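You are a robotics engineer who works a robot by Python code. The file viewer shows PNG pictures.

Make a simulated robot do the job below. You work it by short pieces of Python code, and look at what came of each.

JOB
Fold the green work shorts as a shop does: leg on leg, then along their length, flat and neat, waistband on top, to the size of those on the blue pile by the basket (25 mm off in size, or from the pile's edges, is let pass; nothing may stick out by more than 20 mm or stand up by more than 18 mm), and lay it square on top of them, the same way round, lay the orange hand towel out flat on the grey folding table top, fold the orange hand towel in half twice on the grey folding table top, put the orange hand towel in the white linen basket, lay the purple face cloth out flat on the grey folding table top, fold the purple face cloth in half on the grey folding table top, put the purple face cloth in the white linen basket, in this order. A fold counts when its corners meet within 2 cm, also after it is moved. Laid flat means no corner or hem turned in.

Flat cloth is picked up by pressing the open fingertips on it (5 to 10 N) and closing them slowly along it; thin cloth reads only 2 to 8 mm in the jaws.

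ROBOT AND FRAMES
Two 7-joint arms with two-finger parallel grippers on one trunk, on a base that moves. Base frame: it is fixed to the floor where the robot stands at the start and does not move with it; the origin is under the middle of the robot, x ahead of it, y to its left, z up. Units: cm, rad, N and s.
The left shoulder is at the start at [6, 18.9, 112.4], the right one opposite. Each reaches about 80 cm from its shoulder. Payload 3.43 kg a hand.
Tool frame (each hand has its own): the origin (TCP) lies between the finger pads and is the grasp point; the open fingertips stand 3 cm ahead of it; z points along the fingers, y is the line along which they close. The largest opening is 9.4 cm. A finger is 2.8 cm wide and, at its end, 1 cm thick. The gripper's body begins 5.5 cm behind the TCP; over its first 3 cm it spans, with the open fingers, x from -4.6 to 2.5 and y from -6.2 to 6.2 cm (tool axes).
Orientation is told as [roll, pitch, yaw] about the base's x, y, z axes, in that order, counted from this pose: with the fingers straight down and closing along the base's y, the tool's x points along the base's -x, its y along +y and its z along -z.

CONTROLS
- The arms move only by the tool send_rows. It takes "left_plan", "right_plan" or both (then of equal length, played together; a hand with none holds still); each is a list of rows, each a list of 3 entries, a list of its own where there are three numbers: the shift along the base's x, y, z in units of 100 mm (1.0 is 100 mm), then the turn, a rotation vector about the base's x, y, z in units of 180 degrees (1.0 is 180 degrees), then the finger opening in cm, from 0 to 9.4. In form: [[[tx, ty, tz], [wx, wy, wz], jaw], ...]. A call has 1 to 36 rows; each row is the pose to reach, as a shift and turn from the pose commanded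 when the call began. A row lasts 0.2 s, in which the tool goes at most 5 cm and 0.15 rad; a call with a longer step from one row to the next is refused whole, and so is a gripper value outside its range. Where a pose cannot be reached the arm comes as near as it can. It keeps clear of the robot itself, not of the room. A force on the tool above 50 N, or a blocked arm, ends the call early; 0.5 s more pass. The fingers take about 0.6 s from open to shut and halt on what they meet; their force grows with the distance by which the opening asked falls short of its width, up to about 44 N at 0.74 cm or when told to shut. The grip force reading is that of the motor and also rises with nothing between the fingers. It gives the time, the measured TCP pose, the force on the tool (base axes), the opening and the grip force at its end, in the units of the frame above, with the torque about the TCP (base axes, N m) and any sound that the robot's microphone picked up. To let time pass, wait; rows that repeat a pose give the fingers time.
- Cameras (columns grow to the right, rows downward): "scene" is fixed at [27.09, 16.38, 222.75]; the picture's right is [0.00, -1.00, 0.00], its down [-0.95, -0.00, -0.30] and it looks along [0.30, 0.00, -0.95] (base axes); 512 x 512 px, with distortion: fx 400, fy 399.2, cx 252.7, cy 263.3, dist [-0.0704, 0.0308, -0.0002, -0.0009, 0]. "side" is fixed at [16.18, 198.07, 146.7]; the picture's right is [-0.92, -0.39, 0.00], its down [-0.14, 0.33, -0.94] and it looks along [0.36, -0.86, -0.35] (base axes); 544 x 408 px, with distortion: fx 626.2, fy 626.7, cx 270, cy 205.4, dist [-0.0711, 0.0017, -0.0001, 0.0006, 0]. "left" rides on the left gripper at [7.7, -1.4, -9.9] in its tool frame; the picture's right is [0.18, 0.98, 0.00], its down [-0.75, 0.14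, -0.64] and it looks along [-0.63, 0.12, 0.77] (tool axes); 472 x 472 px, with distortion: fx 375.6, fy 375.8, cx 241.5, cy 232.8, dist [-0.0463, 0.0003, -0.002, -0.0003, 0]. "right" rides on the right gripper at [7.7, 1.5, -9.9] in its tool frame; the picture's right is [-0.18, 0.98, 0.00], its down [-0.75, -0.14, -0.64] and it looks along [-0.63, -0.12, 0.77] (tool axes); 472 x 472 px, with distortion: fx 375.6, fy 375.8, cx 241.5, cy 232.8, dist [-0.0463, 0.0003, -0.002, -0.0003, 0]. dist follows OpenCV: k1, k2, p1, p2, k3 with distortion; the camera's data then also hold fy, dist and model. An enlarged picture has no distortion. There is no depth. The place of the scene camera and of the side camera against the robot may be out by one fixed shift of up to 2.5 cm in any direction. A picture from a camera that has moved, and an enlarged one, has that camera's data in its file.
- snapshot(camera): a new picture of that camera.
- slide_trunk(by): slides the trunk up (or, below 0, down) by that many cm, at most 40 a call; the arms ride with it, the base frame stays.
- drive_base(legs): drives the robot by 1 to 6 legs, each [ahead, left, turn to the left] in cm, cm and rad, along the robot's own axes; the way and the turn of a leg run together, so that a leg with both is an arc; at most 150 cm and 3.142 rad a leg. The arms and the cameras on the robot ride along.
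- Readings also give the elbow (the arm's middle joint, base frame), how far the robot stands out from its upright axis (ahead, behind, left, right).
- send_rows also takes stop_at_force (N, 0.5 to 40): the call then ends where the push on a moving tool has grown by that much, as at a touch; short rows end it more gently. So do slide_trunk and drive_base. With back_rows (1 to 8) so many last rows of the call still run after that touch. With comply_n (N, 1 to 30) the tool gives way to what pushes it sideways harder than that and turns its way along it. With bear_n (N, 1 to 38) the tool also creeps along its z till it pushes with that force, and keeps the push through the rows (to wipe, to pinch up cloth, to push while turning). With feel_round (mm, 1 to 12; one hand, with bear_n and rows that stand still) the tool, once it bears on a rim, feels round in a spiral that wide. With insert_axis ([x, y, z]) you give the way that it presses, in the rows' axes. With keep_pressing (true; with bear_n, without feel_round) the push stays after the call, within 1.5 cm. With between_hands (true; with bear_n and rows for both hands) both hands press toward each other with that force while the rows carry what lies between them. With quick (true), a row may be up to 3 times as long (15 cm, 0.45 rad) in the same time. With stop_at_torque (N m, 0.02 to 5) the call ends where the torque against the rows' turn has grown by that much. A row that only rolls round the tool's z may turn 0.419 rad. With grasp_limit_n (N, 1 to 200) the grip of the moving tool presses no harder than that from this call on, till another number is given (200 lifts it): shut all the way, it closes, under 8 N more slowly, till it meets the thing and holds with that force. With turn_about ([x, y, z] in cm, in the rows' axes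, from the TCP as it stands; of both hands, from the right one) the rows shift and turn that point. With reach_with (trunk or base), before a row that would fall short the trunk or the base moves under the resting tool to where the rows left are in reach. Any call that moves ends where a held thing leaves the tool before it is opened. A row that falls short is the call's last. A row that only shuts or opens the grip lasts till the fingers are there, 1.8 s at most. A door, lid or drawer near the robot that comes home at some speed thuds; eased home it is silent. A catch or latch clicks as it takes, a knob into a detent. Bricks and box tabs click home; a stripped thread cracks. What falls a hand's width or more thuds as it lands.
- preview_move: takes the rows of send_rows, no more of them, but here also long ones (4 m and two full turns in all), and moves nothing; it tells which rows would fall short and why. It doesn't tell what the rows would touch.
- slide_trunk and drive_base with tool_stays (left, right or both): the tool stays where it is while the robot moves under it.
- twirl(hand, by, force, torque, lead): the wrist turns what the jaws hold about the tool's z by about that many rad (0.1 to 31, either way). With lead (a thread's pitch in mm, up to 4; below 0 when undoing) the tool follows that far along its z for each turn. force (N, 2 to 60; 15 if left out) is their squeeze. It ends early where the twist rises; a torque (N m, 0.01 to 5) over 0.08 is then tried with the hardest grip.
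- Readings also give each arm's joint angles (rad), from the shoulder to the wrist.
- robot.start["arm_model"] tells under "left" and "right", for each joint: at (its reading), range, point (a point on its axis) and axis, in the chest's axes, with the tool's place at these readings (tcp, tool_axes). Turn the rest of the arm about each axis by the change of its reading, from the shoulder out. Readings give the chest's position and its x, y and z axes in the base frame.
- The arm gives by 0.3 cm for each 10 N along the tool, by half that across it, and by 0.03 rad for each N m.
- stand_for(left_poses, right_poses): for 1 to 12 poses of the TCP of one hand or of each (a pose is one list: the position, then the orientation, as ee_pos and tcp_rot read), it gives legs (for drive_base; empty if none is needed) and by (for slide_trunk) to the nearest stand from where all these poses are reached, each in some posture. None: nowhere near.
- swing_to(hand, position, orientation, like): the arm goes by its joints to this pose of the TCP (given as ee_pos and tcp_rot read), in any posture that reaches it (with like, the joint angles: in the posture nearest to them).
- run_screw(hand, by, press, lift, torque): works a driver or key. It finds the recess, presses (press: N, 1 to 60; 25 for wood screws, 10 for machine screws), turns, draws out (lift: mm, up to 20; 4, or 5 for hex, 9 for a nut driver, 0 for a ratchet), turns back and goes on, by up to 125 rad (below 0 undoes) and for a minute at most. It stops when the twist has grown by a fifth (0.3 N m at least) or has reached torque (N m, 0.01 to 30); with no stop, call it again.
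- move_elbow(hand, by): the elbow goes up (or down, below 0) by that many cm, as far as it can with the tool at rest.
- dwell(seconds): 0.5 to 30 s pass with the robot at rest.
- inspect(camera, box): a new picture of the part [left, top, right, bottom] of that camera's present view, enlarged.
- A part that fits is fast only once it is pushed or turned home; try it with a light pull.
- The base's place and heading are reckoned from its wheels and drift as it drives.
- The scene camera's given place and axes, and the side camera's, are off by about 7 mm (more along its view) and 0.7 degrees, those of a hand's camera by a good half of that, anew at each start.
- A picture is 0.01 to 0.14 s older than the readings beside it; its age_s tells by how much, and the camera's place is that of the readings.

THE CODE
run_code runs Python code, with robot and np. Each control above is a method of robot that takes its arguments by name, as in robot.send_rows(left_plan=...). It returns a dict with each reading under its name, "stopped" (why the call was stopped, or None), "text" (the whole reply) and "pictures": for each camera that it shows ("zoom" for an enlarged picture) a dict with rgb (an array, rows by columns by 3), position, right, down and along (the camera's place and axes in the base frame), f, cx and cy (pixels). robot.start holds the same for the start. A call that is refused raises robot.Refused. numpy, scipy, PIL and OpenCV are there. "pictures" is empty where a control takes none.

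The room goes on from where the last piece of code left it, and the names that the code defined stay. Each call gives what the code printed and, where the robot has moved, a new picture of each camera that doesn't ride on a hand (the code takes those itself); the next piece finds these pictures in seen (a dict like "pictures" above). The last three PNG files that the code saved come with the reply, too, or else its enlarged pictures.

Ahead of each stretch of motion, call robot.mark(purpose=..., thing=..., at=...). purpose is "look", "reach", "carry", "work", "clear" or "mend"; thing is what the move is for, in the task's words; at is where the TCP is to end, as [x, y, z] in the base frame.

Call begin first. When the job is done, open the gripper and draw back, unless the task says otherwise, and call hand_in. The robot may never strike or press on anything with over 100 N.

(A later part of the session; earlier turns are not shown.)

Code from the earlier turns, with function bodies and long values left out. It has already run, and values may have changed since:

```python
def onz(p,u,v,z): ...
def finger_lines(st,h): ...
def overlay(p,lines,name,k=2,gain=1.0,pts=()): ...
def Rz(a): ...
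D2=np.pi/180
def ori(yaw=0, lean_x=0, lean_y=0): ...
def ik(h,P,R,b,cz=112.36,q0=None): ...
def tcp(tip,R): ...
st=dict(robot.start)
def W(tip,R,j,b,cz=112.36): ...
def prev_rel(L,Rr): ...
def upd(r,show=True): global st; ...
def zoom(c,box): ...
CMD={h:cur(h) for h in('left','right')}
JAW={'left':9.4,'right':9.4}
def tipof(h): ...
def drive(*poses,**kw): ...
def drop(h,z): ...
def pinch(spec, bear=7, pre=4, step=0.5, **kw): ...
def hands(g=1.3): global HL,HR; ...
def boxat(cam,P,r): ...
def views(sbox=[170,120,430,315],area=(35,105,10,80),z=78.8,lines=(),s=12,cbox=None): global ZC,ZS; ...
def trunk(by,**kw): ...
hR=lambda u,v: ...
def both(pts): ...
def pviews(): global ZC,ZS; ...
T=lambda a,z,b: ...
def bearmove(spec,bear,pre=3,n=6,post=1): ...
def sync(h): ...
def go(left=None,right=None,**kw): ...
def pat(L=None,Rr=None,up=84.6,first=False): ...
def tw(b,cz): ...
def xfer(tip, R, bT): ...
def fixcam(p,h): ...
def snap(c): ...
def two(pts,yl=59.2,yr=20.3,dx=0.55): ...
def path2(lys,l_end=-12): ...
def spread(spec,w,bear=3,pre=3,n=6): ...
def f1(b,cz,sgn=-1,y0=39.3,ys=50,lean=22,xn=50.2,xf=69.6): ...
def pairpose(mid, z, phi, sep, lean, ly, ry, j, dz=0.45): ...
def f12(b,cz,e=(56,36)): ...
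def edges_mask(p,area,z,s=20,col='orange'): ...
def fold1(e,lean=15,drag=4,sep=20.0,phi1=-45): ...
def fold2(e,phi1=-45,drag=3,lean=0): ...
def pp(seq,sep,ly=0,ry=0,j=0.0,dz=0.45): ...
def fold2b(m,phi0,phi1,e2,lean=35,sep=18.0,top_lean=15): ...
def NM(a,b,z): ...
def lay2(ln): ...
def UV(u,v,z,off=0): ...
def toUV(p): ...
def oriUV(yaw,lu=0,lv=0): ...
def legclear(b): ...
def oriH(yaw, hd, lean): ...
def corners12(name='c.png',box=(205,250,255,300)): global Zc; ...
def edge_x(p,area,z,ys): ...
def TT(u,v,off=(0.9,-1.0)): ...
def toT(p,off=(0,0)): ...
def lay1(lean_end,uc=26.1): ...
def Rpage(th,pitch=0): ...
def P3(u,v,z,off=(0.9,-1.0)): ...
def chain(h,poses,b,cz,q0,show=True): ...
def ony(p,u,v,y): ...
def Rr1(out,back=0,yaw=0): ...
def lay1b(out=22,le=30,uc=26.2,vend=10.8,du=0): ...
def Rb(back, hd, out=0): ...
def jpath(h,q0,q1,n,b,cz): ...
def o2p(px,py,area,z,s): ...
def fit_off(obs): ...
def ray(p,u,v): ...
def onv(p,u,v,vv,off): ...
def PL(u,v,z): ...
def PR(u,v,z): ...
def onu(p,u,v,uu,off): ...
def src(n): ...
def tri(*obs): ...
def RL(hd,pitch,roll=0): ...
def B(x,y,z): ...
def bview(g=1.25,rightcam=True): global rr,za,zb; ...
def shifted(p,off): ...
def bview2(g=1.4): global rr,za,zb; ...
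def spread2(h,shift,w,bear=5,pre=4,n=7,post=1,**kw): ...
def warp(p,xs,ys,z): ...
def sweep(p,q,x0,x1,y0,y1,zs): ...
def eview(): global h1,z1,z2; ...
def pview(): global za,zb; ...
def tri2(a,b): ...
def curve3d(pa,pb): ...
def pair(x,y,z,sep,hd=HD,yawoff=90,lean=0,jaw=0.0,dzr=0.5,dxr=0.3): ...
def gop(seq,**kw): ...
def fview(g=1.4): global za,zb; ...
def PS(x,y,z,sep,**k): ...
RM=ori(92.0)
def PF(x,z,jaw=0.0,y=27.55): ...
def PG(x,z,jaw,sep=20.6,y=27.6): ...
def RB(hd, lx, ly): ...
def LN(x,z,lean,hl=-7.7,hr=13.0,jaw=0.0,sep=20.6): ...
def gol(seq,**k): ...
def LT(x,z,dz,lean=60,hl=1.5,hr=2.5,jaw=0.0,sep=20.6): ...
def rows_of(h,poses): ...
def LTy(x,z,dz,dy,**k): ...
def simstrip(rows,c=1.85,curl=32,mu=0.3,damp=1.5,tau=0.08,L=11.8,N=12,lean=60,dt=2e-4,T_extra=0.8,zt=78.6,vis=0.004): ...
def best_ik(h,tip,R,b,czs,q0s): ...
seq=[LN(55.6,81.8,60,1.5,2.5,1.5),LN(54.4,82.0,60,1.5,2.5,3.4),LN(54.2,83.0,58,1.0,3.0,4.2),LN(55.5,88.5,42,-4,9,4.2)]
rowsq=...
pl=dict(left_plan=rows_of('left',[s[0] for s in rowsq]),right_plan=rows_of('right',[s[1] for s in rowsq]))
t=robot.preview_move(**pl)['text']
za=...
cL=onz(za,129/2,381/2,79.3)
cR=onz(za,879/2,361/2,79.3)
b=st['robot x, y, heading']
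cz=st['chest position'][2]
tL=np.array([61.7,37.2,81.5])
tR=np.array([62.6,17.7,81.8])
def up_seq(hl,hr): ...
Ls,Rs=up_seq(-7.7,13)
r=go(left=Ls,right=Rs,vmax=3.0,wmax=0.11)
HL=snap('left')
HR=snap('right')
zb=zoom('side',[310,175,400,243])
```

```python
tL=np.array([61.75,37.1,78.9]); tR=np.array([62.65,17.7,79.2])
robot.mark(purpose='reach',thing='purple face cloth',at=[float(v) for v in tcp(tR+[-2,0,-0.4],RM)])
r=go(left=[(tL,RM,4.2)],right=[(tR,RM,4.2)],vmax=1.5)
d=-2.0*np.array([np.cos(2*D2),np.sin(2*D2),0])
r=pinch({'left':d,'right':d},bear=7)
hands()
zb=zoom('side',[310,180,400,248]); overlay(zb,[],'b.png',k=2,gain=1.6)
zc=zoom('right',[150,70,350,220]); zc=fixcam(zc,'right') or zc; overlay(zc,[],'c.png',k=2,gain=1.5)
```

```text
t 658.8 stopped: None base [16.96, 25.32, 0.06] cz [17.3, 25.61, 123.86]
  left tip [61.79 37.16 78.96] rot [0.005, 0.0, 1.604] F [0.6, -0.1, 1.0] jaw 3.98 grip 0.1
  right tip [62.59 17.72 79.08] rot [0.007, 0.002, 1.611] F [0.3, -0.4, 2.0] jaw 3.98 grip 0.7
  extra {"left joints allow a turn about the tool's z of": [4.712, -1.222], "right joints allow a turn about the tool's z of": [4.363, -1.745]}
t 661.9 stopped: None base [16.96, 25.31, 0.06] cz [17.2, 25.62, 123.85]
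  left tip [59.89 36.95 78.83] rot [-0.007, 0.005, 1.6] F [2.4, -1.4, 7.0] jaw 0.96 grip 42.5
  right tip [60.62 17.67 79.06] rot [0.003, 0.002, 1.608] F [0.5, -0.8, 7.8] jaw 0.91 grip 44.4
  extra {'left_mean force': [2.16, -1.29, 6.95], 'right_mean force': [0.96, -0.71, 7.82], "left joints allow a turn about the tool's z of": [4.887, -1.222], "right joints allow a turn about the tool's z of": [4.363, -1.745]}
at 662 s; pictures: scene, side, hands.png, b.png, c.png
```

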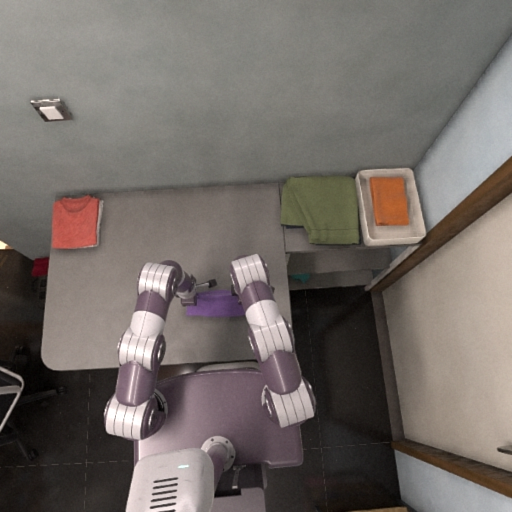

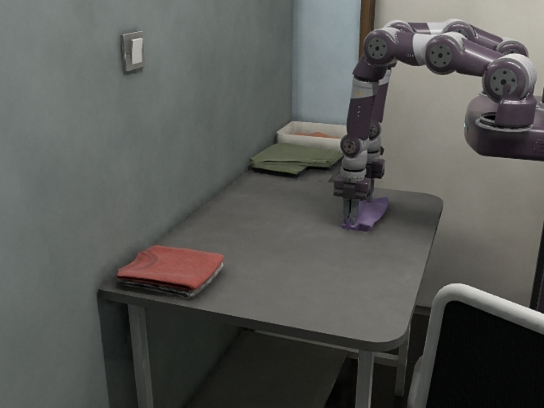

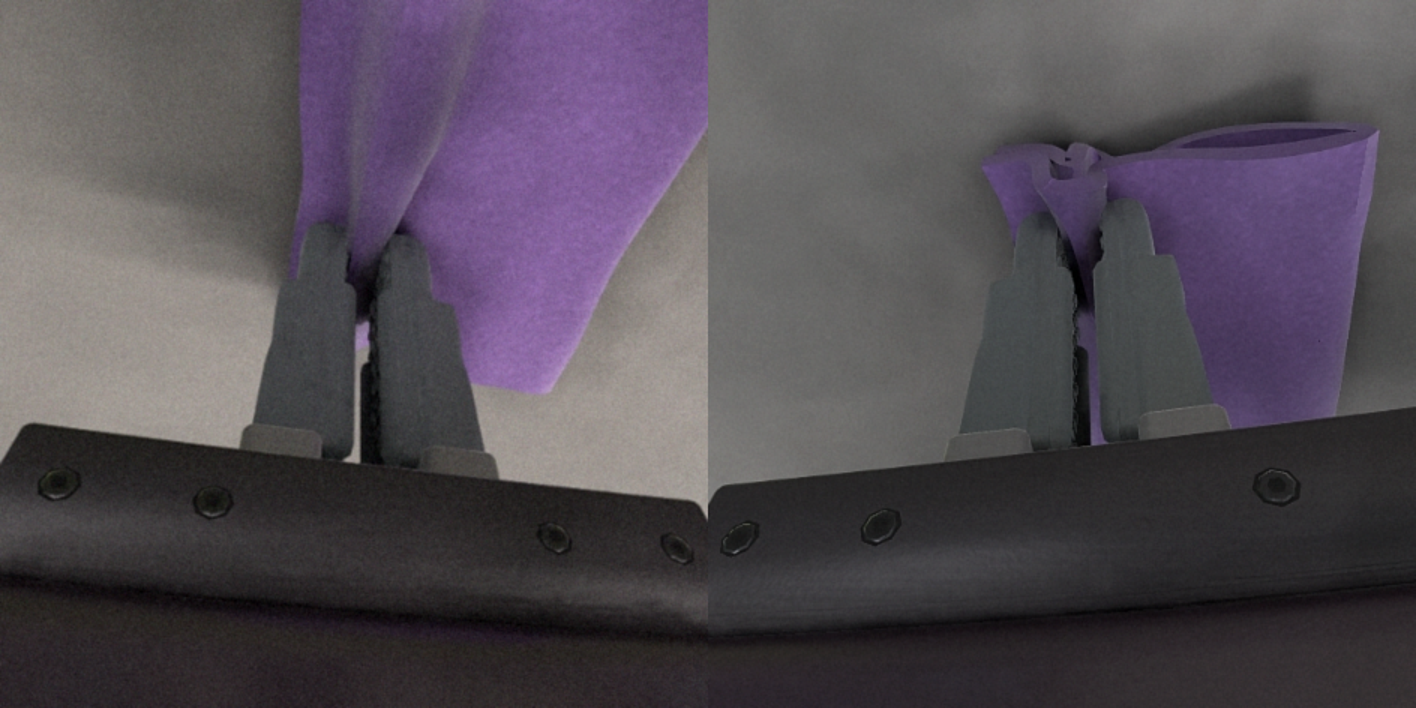

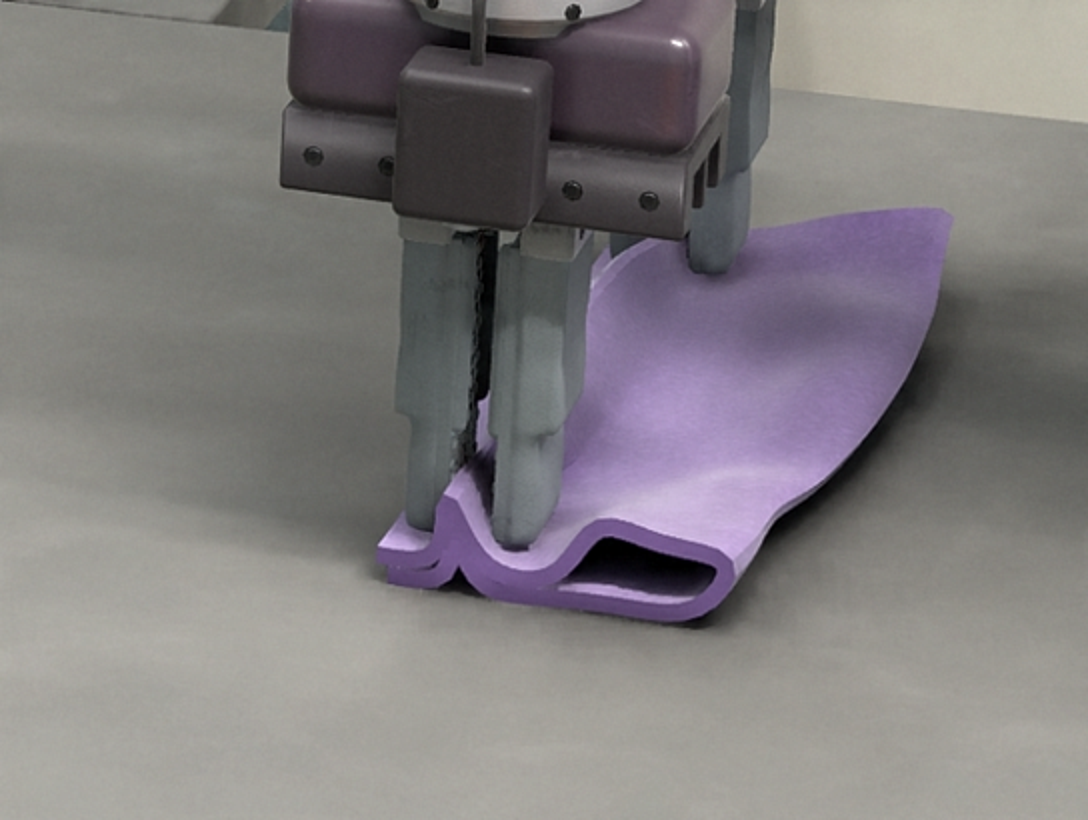

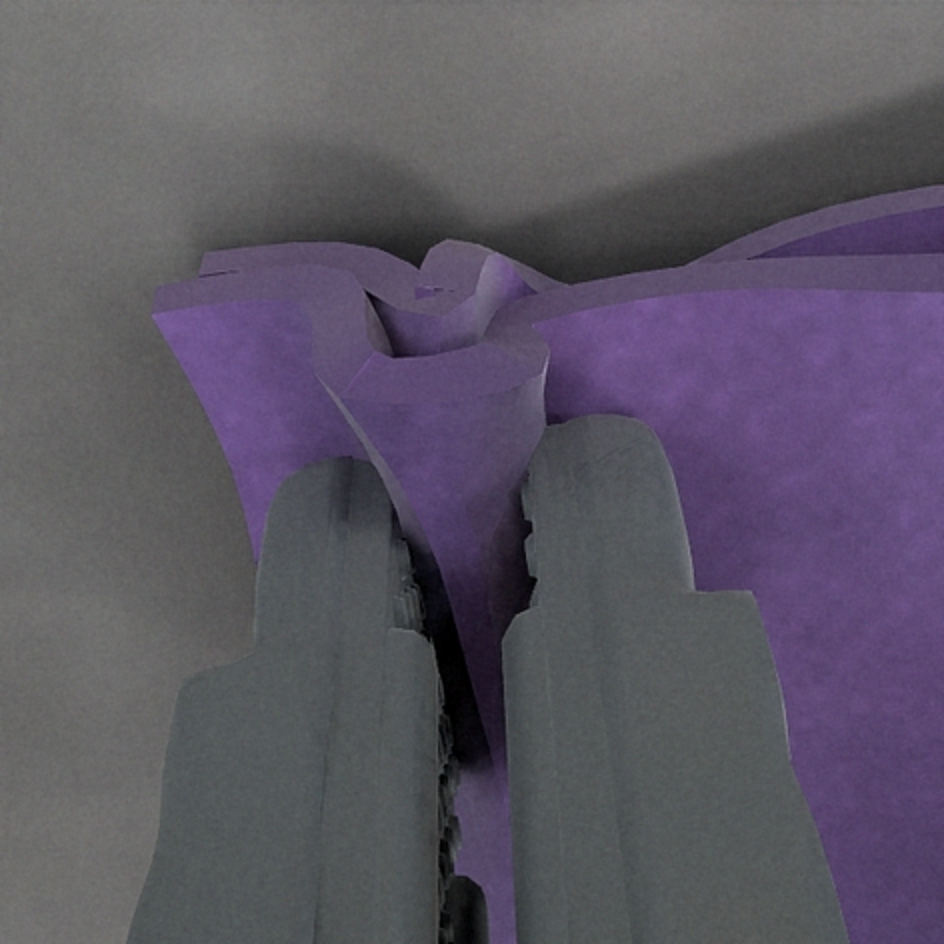

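```python
pL,pR=tipof('left'),tipof('right'); SEP=float(np.linalg.norm((pL-pR)[:2])); th0=np.degrees(np.arctan2(*(pL-pR)[[1,0]])); c0=(pL+pR)/2
print(SEP,th0,c0)
def PP(c,th,outL=0,outR=0,rollL=0,rollR=0,jaw=0.0,dz=0.25,sep=None):
    # pair along heading th (right->left hand); out: fingers point along +axis; roll: fingers point to the axis' left
    s=sep or SEP; u=np.array([np.cos(th*D2),np.sin(th*D2),0]); Rz_=Rz(th*D2); c=np.array(c,float)
    return (c+u*s/2-[0,0,dz/2],Rz_@ori(0,outL,rollL),jaw),(c-u*s/2+[0,0,dz/2],Rz_@ori(0,outR,rollR),jaw)
bF=(46.0,-24.0,2.6*D2); bN=st['robot x, y, heading']; bN=(bN[0],bN[1],3.4*D2)
cB=B(94.6,-32.5,95.0)
cT=Rz(bN[2]-bF[2])@(cB-np.array([bF[0],bF[1],0]))+np.array([bN[0],bN[1],0])+[0,0,9.0]; thT=2.3+0.8
print(cT)
def path(outL,rollL,rollR,outR=0):
    seq=[PP(c0+[-0.8,0,4.0],th0)]
    for s,z in((0.08,88),(0.3,94.5),(0.55,99),(0.8,102),(1.0,cT[2])):
        c=c0+(cT-c0)*s; c[2]=z
        seq.append(PP(c,th0+(thT-th0)*s,outL*s,outR*s,rollL*s,rollR*s))
    return seq
for a in((12,-18,-10),(12,-18,-18),(12,-18,0),(10,-15,-5)):
    print(a,end=' '); gol(path(*a),dry=True)
print(st['robot x, y, heading'])
```

```text
19.285763872179405 92.16867104677439 [60.26 27.31 78.95]
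[ 66.57  13.9  103.5 ]
(12, -18, -10) PREVIEW 16 rows: every row is in reach
(12, -18, -18) PREVIEW 16 rows: every row is in reach
(12, -18, 0) PREVIEW 16 rows: every row is in reach
(10, -15, -5) PREVIEW 16 rows: every row is in reach
[16.96, 25.31, 0.06]
at 662 s; pictures: scene, side
```

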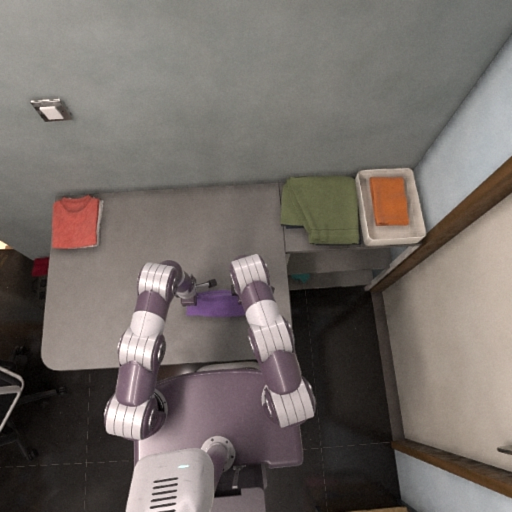

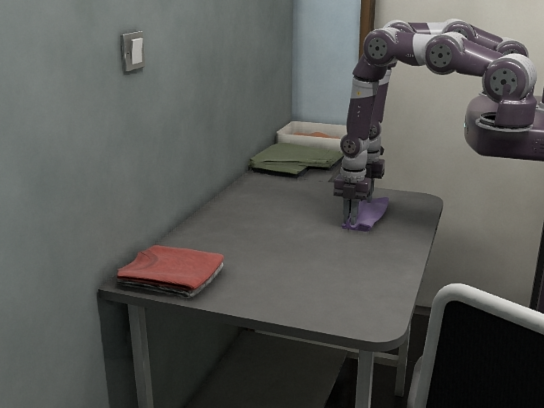

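```python
def path(outL,rollL,rollR,outR=0):
    seq=[PP(c0+[-0.8,0,4.0],th0,sep=SEP-0.1)]
    for s,z in((0.08,88),(0.3,94.5),(0.55,99),(0.8,102),(1.0,cT[2])):
        c=c0+(cT-c0)*s; c[2]=z
        seq.append(PP(c,th0+(thT-th0)*s,outL*s,outR*s,rollL*s,rollR*s,sep=SEP-0.15-0.35*min(1,2*s)))
    return seq
seq=path(12,-18,-10)
robot.mark(purpose='carry',thing='purple face cloth',at=[float(v) for v in tcp(B(85,-39.5,85),ori(2.3))])
r=gol(seq,vmax=3.5,wmax=0.11); print(r['stopped'],st['left_joint angles'],st['right_joint angles'],st['left_elbow'],st['right_elbow'],st['stands out'])
hands()
zb=zoom('side',[270,90,400,188]); overlay(zb,[],'b.png',k=2,gain=1.6)
```

```text
t 666.1 stopped: None base [16.96, 25.32, 0.06] cz [17.25, 25.55, 123.87]
  left tip [ 75.89  14.38 103.36] rot [-0.314, -0.199, 0.131] F [-1.3, 0.2, 0.5] jaw 0.78 grip 35.0
  right tip [ 57.21  13.28 103.69] rot [-0.173, 0.004, 0.059] F [1.8, -0.5, -0.4] jaw 0.81 grip 40.0
  extra {"left joints allow a turn about the tool's z of": [3.316, -2.618], "right joints allow a turn about the tool's z of": [2.443, -3.491]}
None [-0.513, 1.136, -0.197, 1.204, 0.248, 0.674, 0.386] [-0.248, 0.415, 0.211, 2.026, -0.321, 0.555, 0.524] [48.21, 31.91, 137.21] [41.68, 12.59, 149.2] [61.0, 26.0, 28.0, 27.0]
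at 666 s; pictures: scene, side, hands.png, b.png
```

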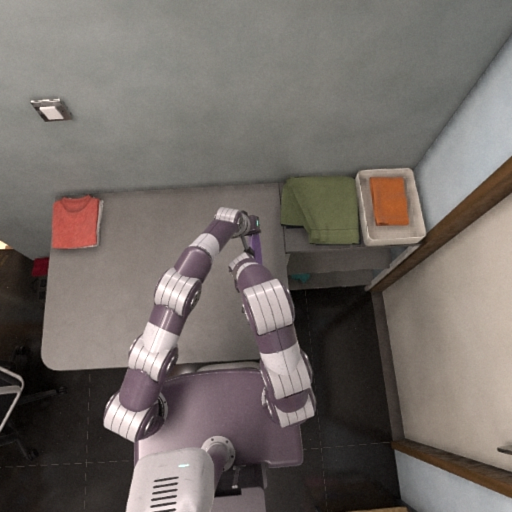

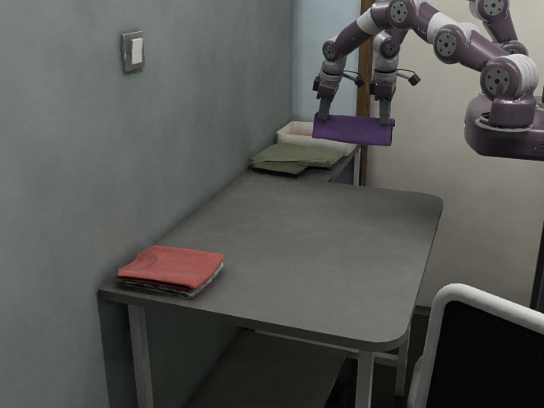

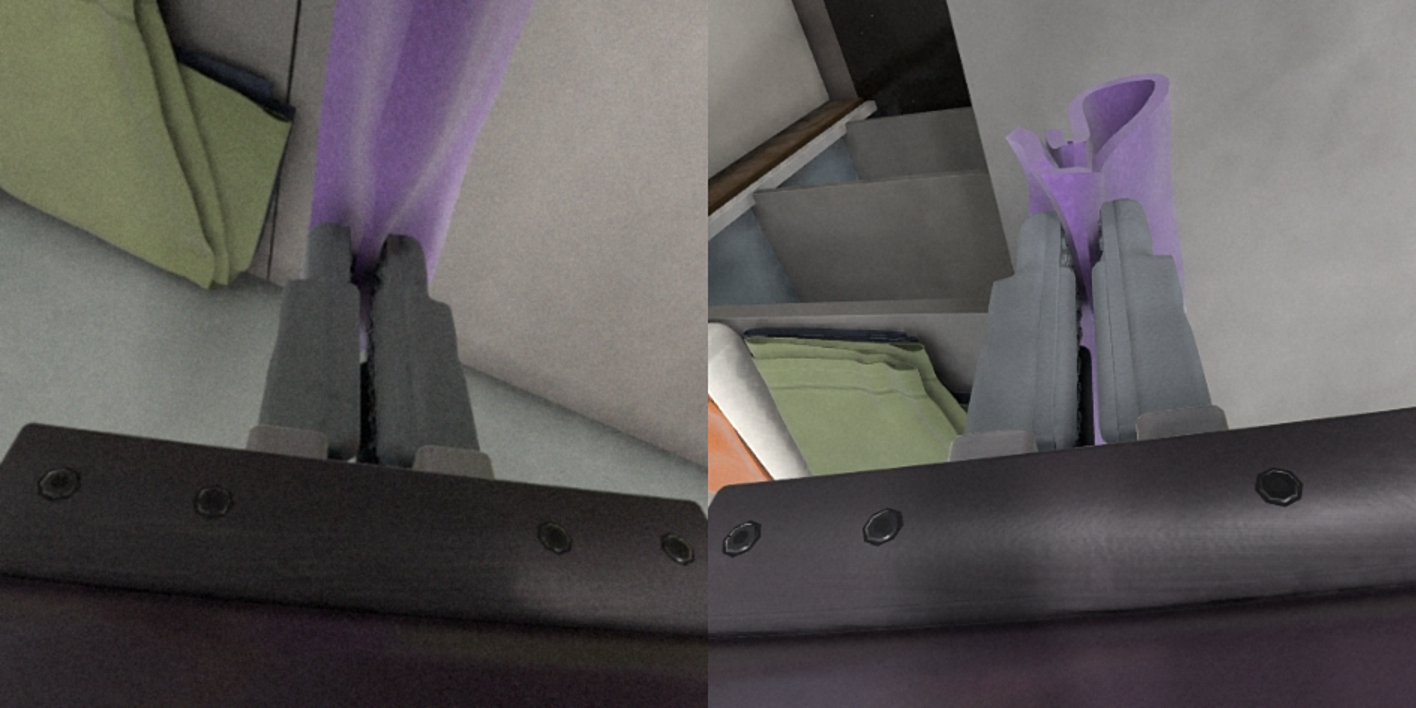

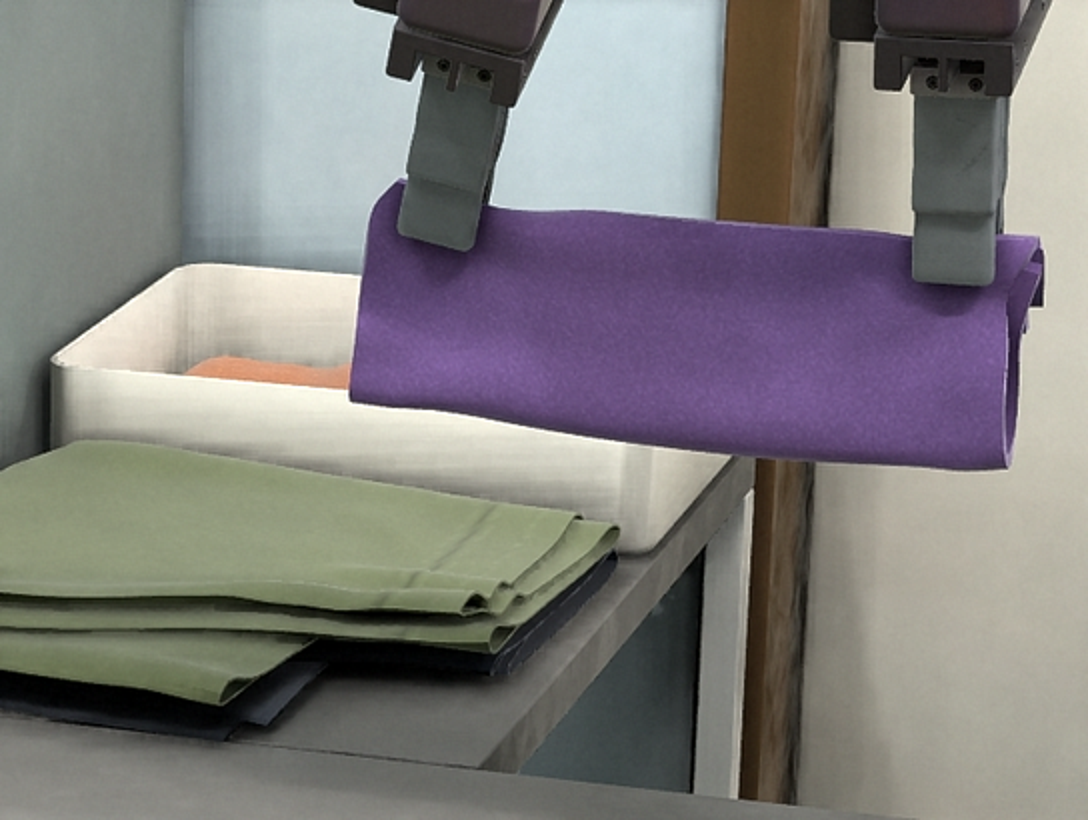

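```python
zc=zoom('right',[180,35,330,185]); zc=fixcam(zc,'right') or zc; overlay(zc,[],'c.png',k=2,gain=1.5)
zb=zoom('side',[372,108,412,150]); overlay(zb,[],'b.png',k=2,gain=2.0)
za=zoom('scene',[230,200,290,275]); overlay(za,[],'a.png',k=2,gain=1.4)
```

```text
at 666 s; pictures: c.png, b.png, a.png
```

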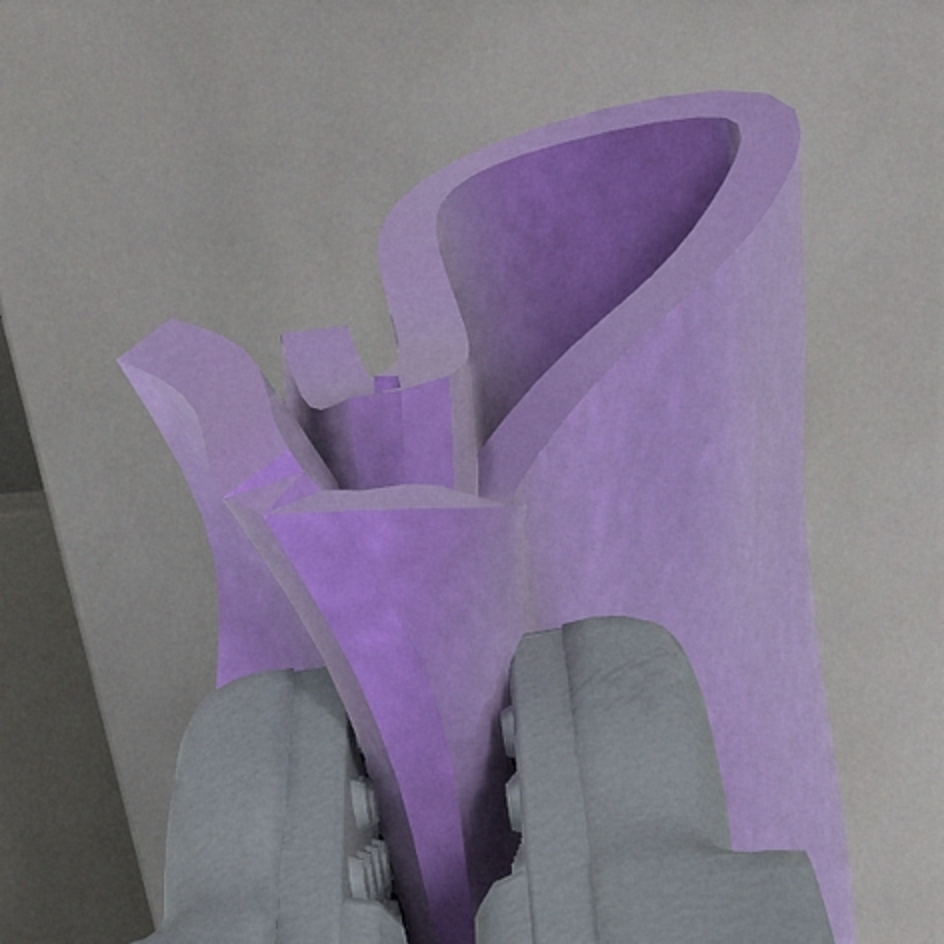

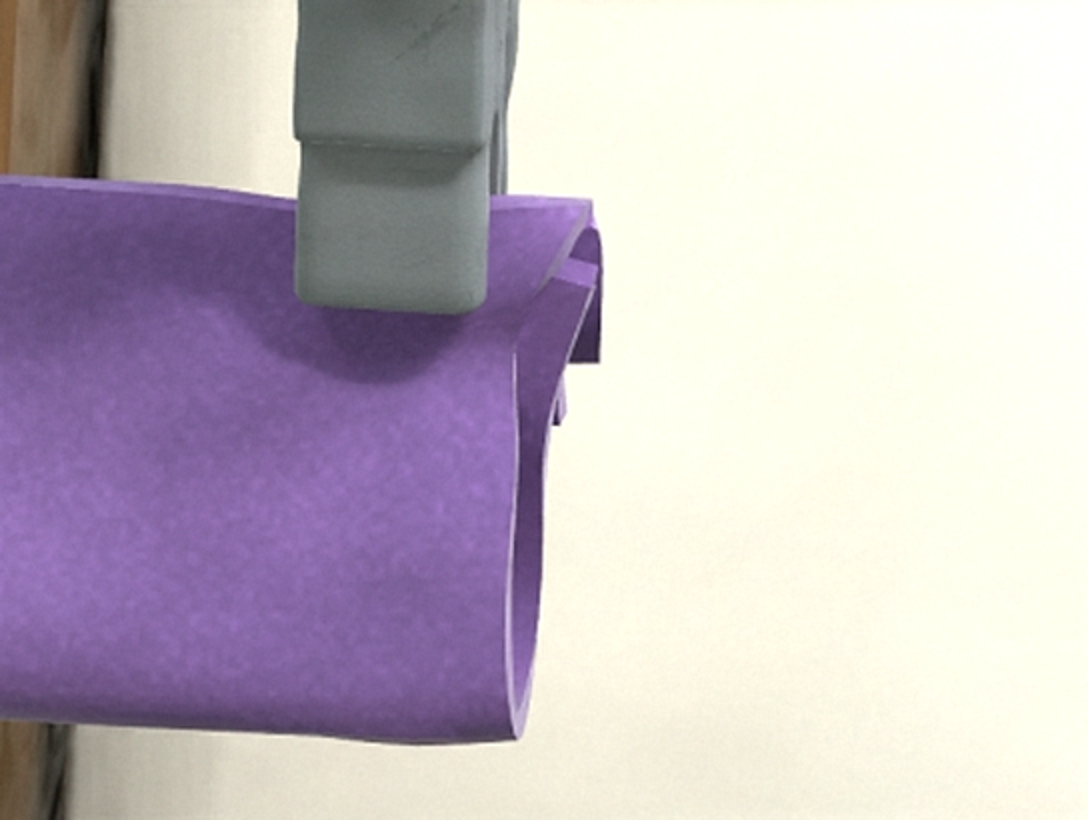

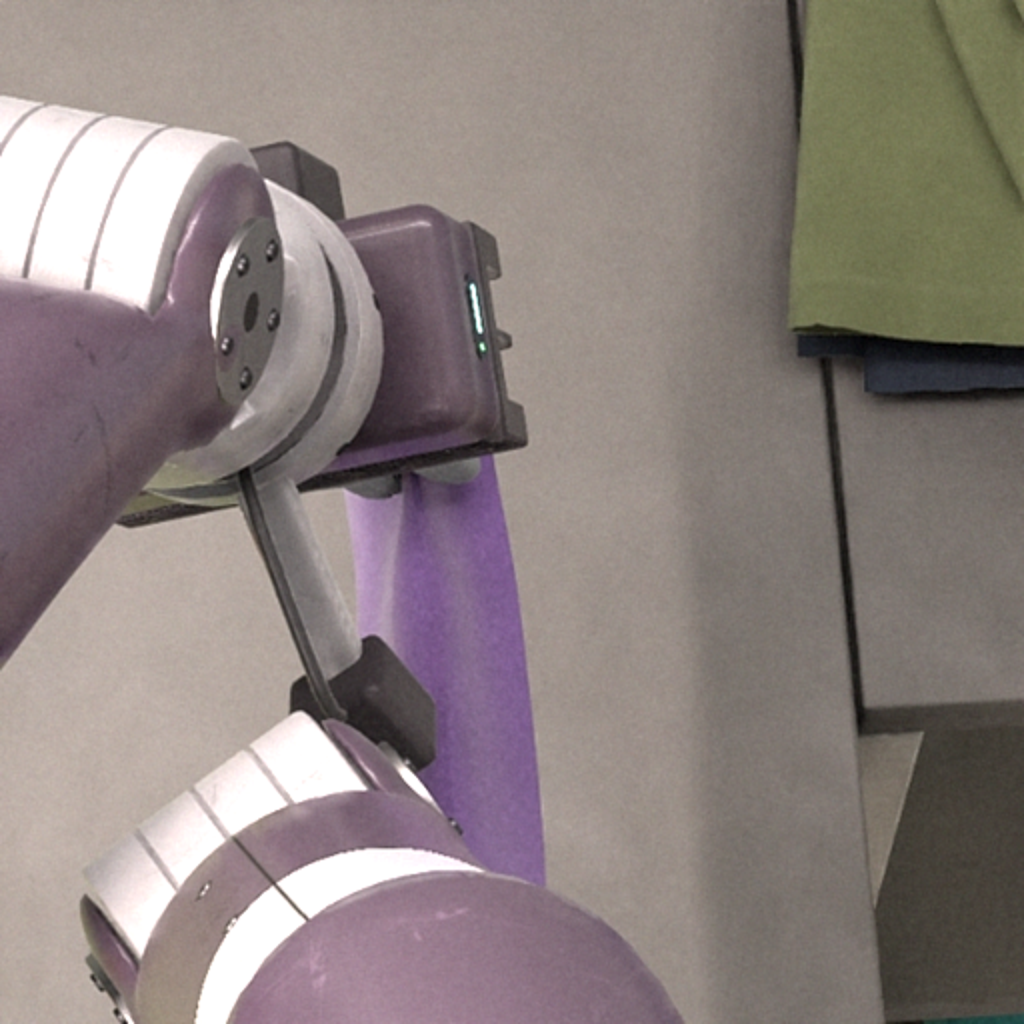

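```python
S=snap('scene'); print('shelf front',onz(S,300,252,78.3).round(1),onz(S,380,248,78.3).round(1))
print([round(legclear((x,y,3*D2)),1) for x,y in zip(np.linspace(17,13,8),np.linspace(25.3,-24.5,8))],[round(legclear((x,-24.3,2.8*D2)),1) for x in np.linspace(13,46,6)])
r=drive((13,-24.5,3),(46,-24,2.6)); print(r['stopped'],st['stands out'])
hands()
za=zoom('scene',[330,150,450,270]); overlay(za,finger_lines(st,'left')+finger_lines(st,'right'),'a.png',k=2,gain=1.2)
zb=zoom('side',[260,60,380,150]); overlay(zb,finger_lines(st,'left')+finger_lines(st,'right'),'b.png',k=2,gain=1.5)
```

```text
shelf front [77.5 -1.5 78.3] [ 79.2 -32.3  78.3]
[np.float64(3.4), np.float64(4.3), np.float64(5.3), np.float64(6.2), np.float64(7.2), np.float64(8.1), np.float64(9.1), np.float64(11.3)] [np.float64(11.2), np.float64(6.0), np.float64(4.3), np.float64(4.6), np.float64(4.9), np.float64(5.2)]
t 671.8 stopped: None base [46.4, -23.5, 0.037] cz [46.64, -23.24, 123.87]
  left tip [105.12 -35.35 103.35] rot [-0.313, -0.196, 0.11] F [-1.6, 0.2, 1.0] jaw 0.78 grip 35.0
  right tip [ 86.43 -36.16 103.72] rot [-0.171, 0.002, 0.043] F [2.0, -0.5, -0.2] jaw 0.81 grip 40.9
None [61.0, 26.0, 28.0, 27.0]
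at 672 s; pictures: scene, side, hands.png, a.png, b.png
```

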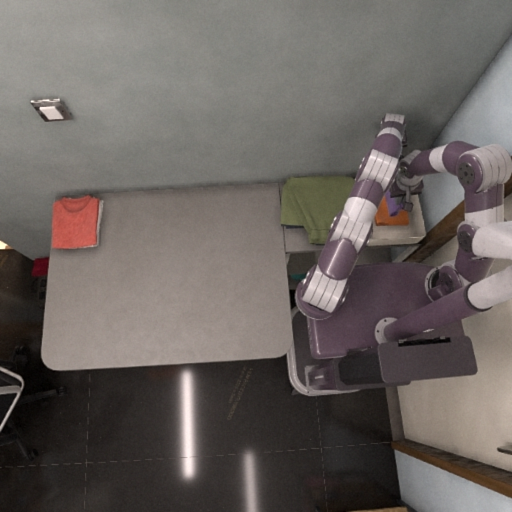

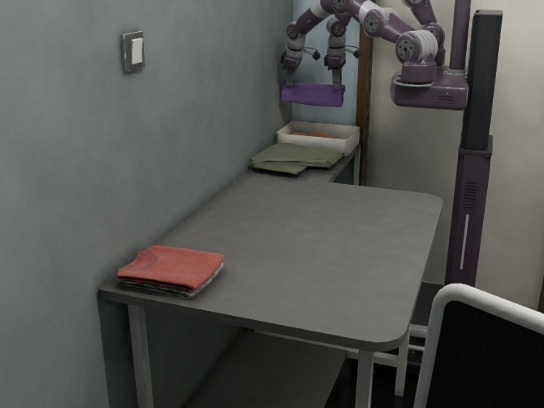

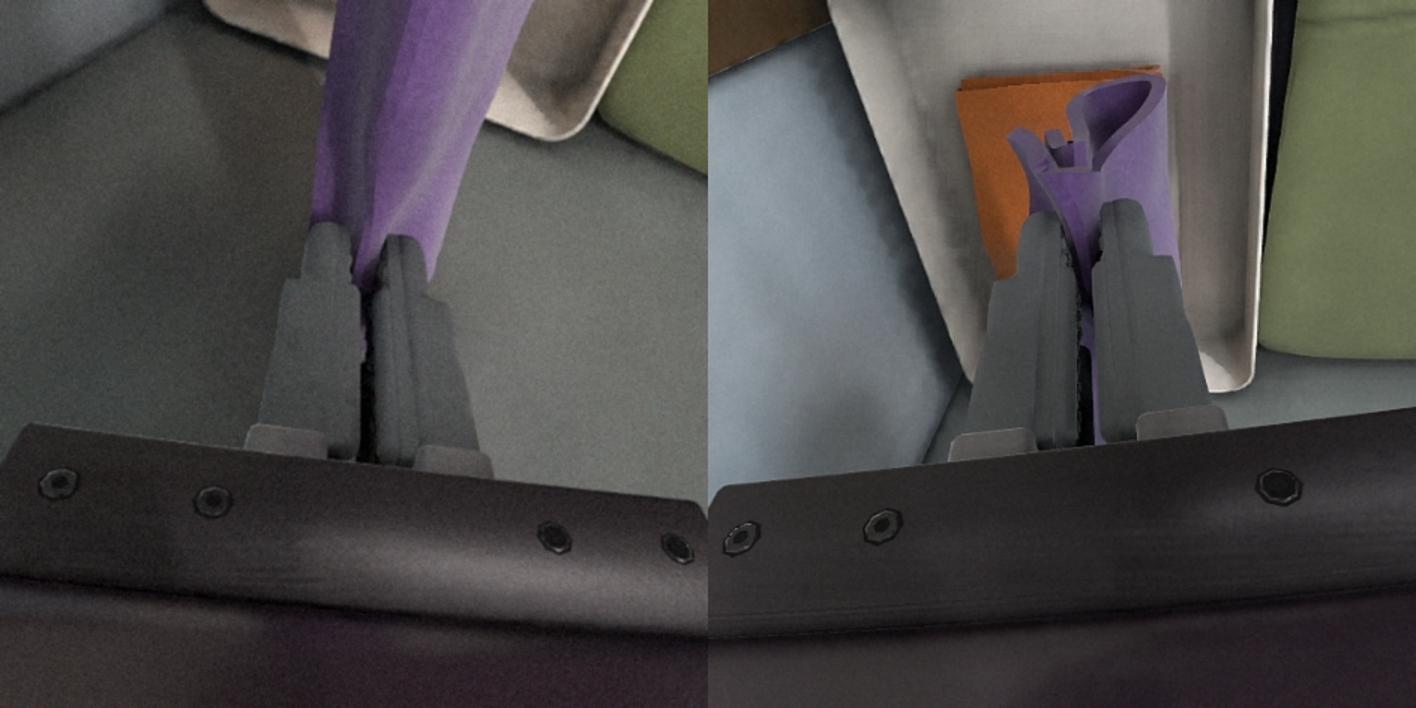

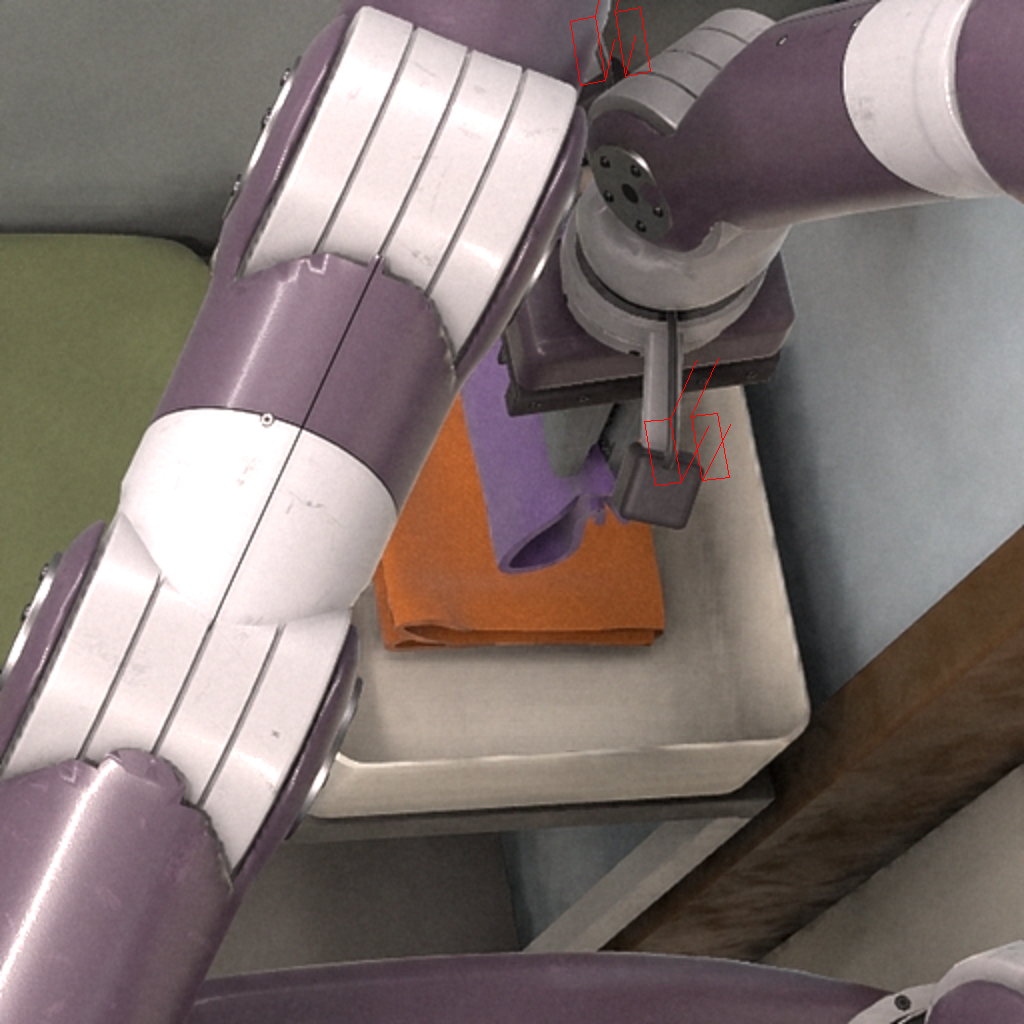

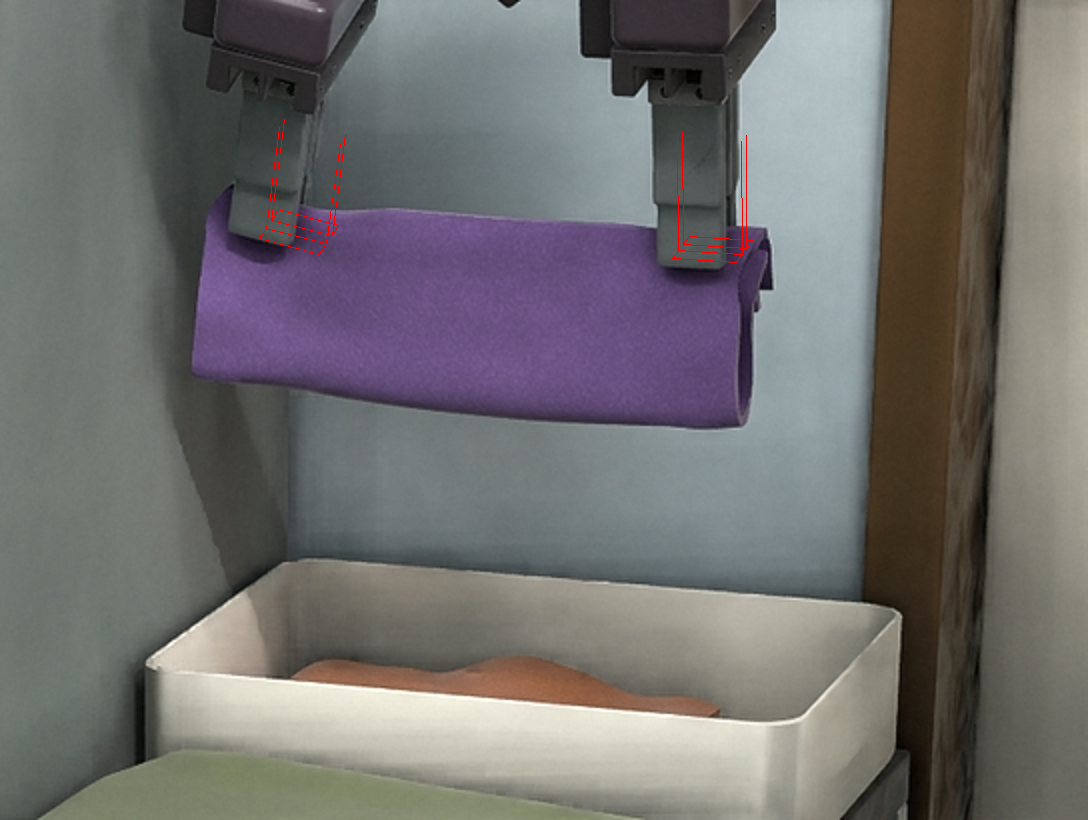

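```python
LR=finger_lines(st,'right'); LL=finger_lines(st,'left')
print('told R main finger',np.round(LR[3],2)); print('told L main finger',np.round(LL[3],2))
print('R fin near-outer',tri((za,556/2,476/2),(zb,724/2,268/2)))
print('fold near end',tri((za,505/2,570/2),(zb,741/2,427/2)))
for nm,uv in dict(Lfin_far=(230,232),Lfin_near=(291,247),fold_far=(193,376),top_far=(207,218),crest_far=(232,186)).items():
    print(nm,[np.round(ony(zb,uv[0]/2,uv[1]/2,y),2) for y in (-31.0,-32.0)])
print('basket far-left rim',onz(zb,150/2,663/2,86).round(1),'far-right',onz(zb,290/2,561/2,86).round(1),'near-left',onz(zb,795/2,721/2,86).round(1),'near-right',onz(zb,898/2,608/2,86).round(1))
for nm,uv in dict(fl=(1245,390),).items(): print('R cam basket far-left',onz(HR,(uv[0]-708)/1.5,uv[1]/1.5,85.5).round(1))
print('R cam towel corners',onz(HR,(956-708)/1.5,92/1.5,81.2).round(1),onz(HR,(1160-708)/1.5,67/1.5,80.5).round(1))
print('scene towel corners',onz(za,664/2,628/2,81.6).round(1),onz(za,386/2,648/2,81).round(1))
print('L cam basket corner',onz(HL,565/1.5,137/1.5,85.5).round(1))
```

```text
told R main finger [[ 87.81 -35.7  103.65]
 [ 85.01 -35.82 103.66]
 [ 84.97 -34.84 103.49]
 [ 87.76 -34.72 103.48]
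 [ 87.81 -35.7  103.65]]
told L main finger [[106.47 -34.83 103.51]
 [103.74 -35.13 102.96]
 [103.7  -34.17 102.66]
 [106.43 -33.87 103.2 ]
 [106.47 -34.83 103.51]]
R fin near-outer (array([ 84.62, -30.77, 104.06]), [0.39, 0.39])
fold near end (array([ 83.62, -30.86,  97.38]), [0.38, 0.38])
Lfin_far [array([106.64, -31.  , 103.89]), array([107.03, -32.  , 103.7 ])]
Lfin_near [array([103.79, -31.  , 103.43]), array([104.18, -32.  , 103.24])]
fold_far [array([108.33, -31.  ,  97.46]), array([108.73, -32.  ,  97.25])]
top_far [array([107.72, -31.  , 104.42]), array([108.12, -32.  , 104.24])]
crest_far [array([106.57, -31.  , 105.88]), array([106.96, -32.  , 105.7 ])]
basket far-left rim [107.8 -24.9  86. ] far-right [109.2 -45.5  86. ] near-left [ 79.  -26.3  86. ] near-right [ 80.4 -47.5  86. ]
R cam basket far-left [109.5 -29.8  85.5]
R cam towel corners [ 88.  -48.1  81.2] [ 88.  -35.5  80.5]
scene towel corners [ 88.3 -43.9  81.6] [ 87.5 -31.1  81. ]
L cam basket corner [108.3 -29.8  85.5]
at 672 s; pictures: none, as the robot has not moved
```

```python
OB=np.array([0.2,-4.0,-0.62]); S2=SEP-0.55
def PB(y,z,dz=0.25,x=94.7,outL=12,rollL=-18,rollR=-10,jaw=0.0,th=3.8,outR=0):
    return PP(B(x-(y+33.6)*0.045,y,z),th,outL,outR,rollL,rollR,jaw,dz,S2)
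lay=[PB(-33.2,91.5,0.0),PB(-33.7,88.8,-0.3),PB(-35.6,87.2,-0.7,rollR=-13),PB(-37.2,85.9,-1.0,rollL=-20,rollR=-16),PB(-38.0,85.0,-1.05,rollL=-21,rollR=-18)]
b=tuple(st['robot x, y, heading'])
for cz in (116,114.5,113):
    print(cz,prev_rel([W(*s[0],b,cz) for s in lay],[W(*s[1],b,cz) for s in lay])[:200])
for s in lay: print(s[0][0].round(2),s[1][0].round(2))
```

```text
116 every row is in reach
114.5 every row is in reach
113 every row is in reach
[104.23 -36.58  90.88] [ 85.53 -37.82  90.88]
[104.25 -37.08  88.33] [ 85.56 -38.32  88.03]
[104.34 -38.98  86.93] [ 85.64 -40.22  86.23]
[104.41 -40.58  85.78] [ 85.71 -41.82  84.78]
[104.45 -41.38  84.9 ] [ 85.75 -42.62  83.85]
at 672 s; pictures: scene, side
```

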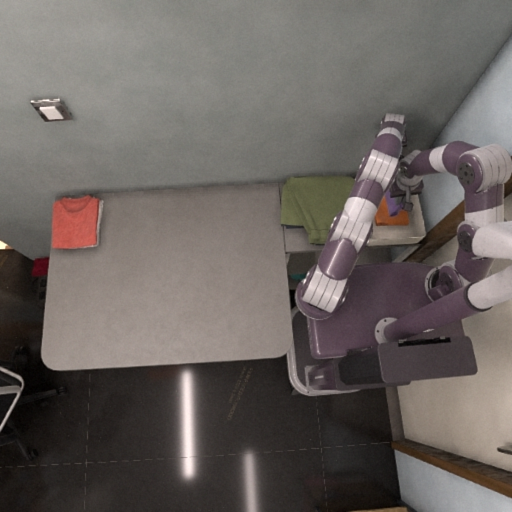

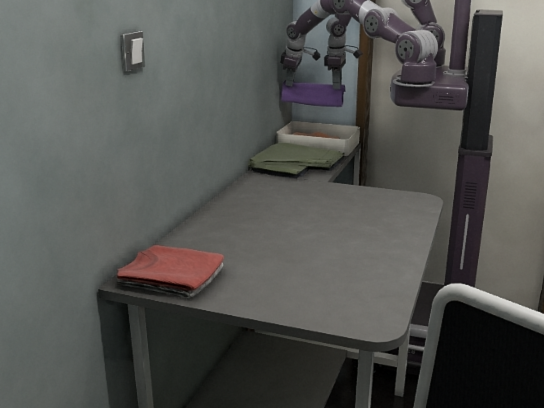

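```python
robot.mark(purpose='carry',thing='purple face cloth',at=[float(v) for v in tcp(lay[-1][1][0],lay[-1][1][1])])
trunk(-9)
r=gol([PB(-33.2,91.8,0.0),PB(-33.6,89.6,-0.2)],vmax=2.0); print(r['stopped'],st['left_elbow'],st['right_elbow'],st['stands out'])
hands()
za=zoom('scene',[350,170,440,260]); overlay(za,[],'a.png',k=2,gain=1.2)
zb=zoom('side',[268,92,368,167]); overlay(zb,[],'b.png',k=2,gain=1.5)
```

```text
t 673.5 stopped: None base [46.39, -23.5, 0.037] cz [46.57, -23.21, 114.96]
  left tip [105.04 -35.32  94.44] rot [-0.312, -0.194, 0.115] F [-0.8, -0.1, 0.6] jaw 0.78 grip 35.1
  right tip [ 86.36 -36.09  94.81] rot [-0.171, 0.004, 0.043] F [1.3, -0.5, -0.3] jaw 0.81 grip 40.6
t 674.9 stopped: None base [46.39, -23.5, 0.037] cz [46.66, -23.25, 114.95]
  left tip [104.28 -36.99  88.95] rot [-0.316, -0.199, 0.129] F [-1.8, 0.0, 0.7] jaw 0.78 grip 35.0
  right tip [ 85.65 -38.25  88.82] rot [-0.176, -0.003, 0.07] F [2.7, -0.6, 0.0] jaw 0.81 grip 40.8
  extra {"left joints allow a turn about the tool's z of": [3.316, -2.618], "right joints allow a turn about the tool's z of": [2.443, -3.665]}
None [78.2, -18.9, 125.1] [74.2, -36.7, 136.99] [60.0, 26.0, 28.0, 27.0]
at 675 s; pictures: scene, side, hands.png, a.png, b.png
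```

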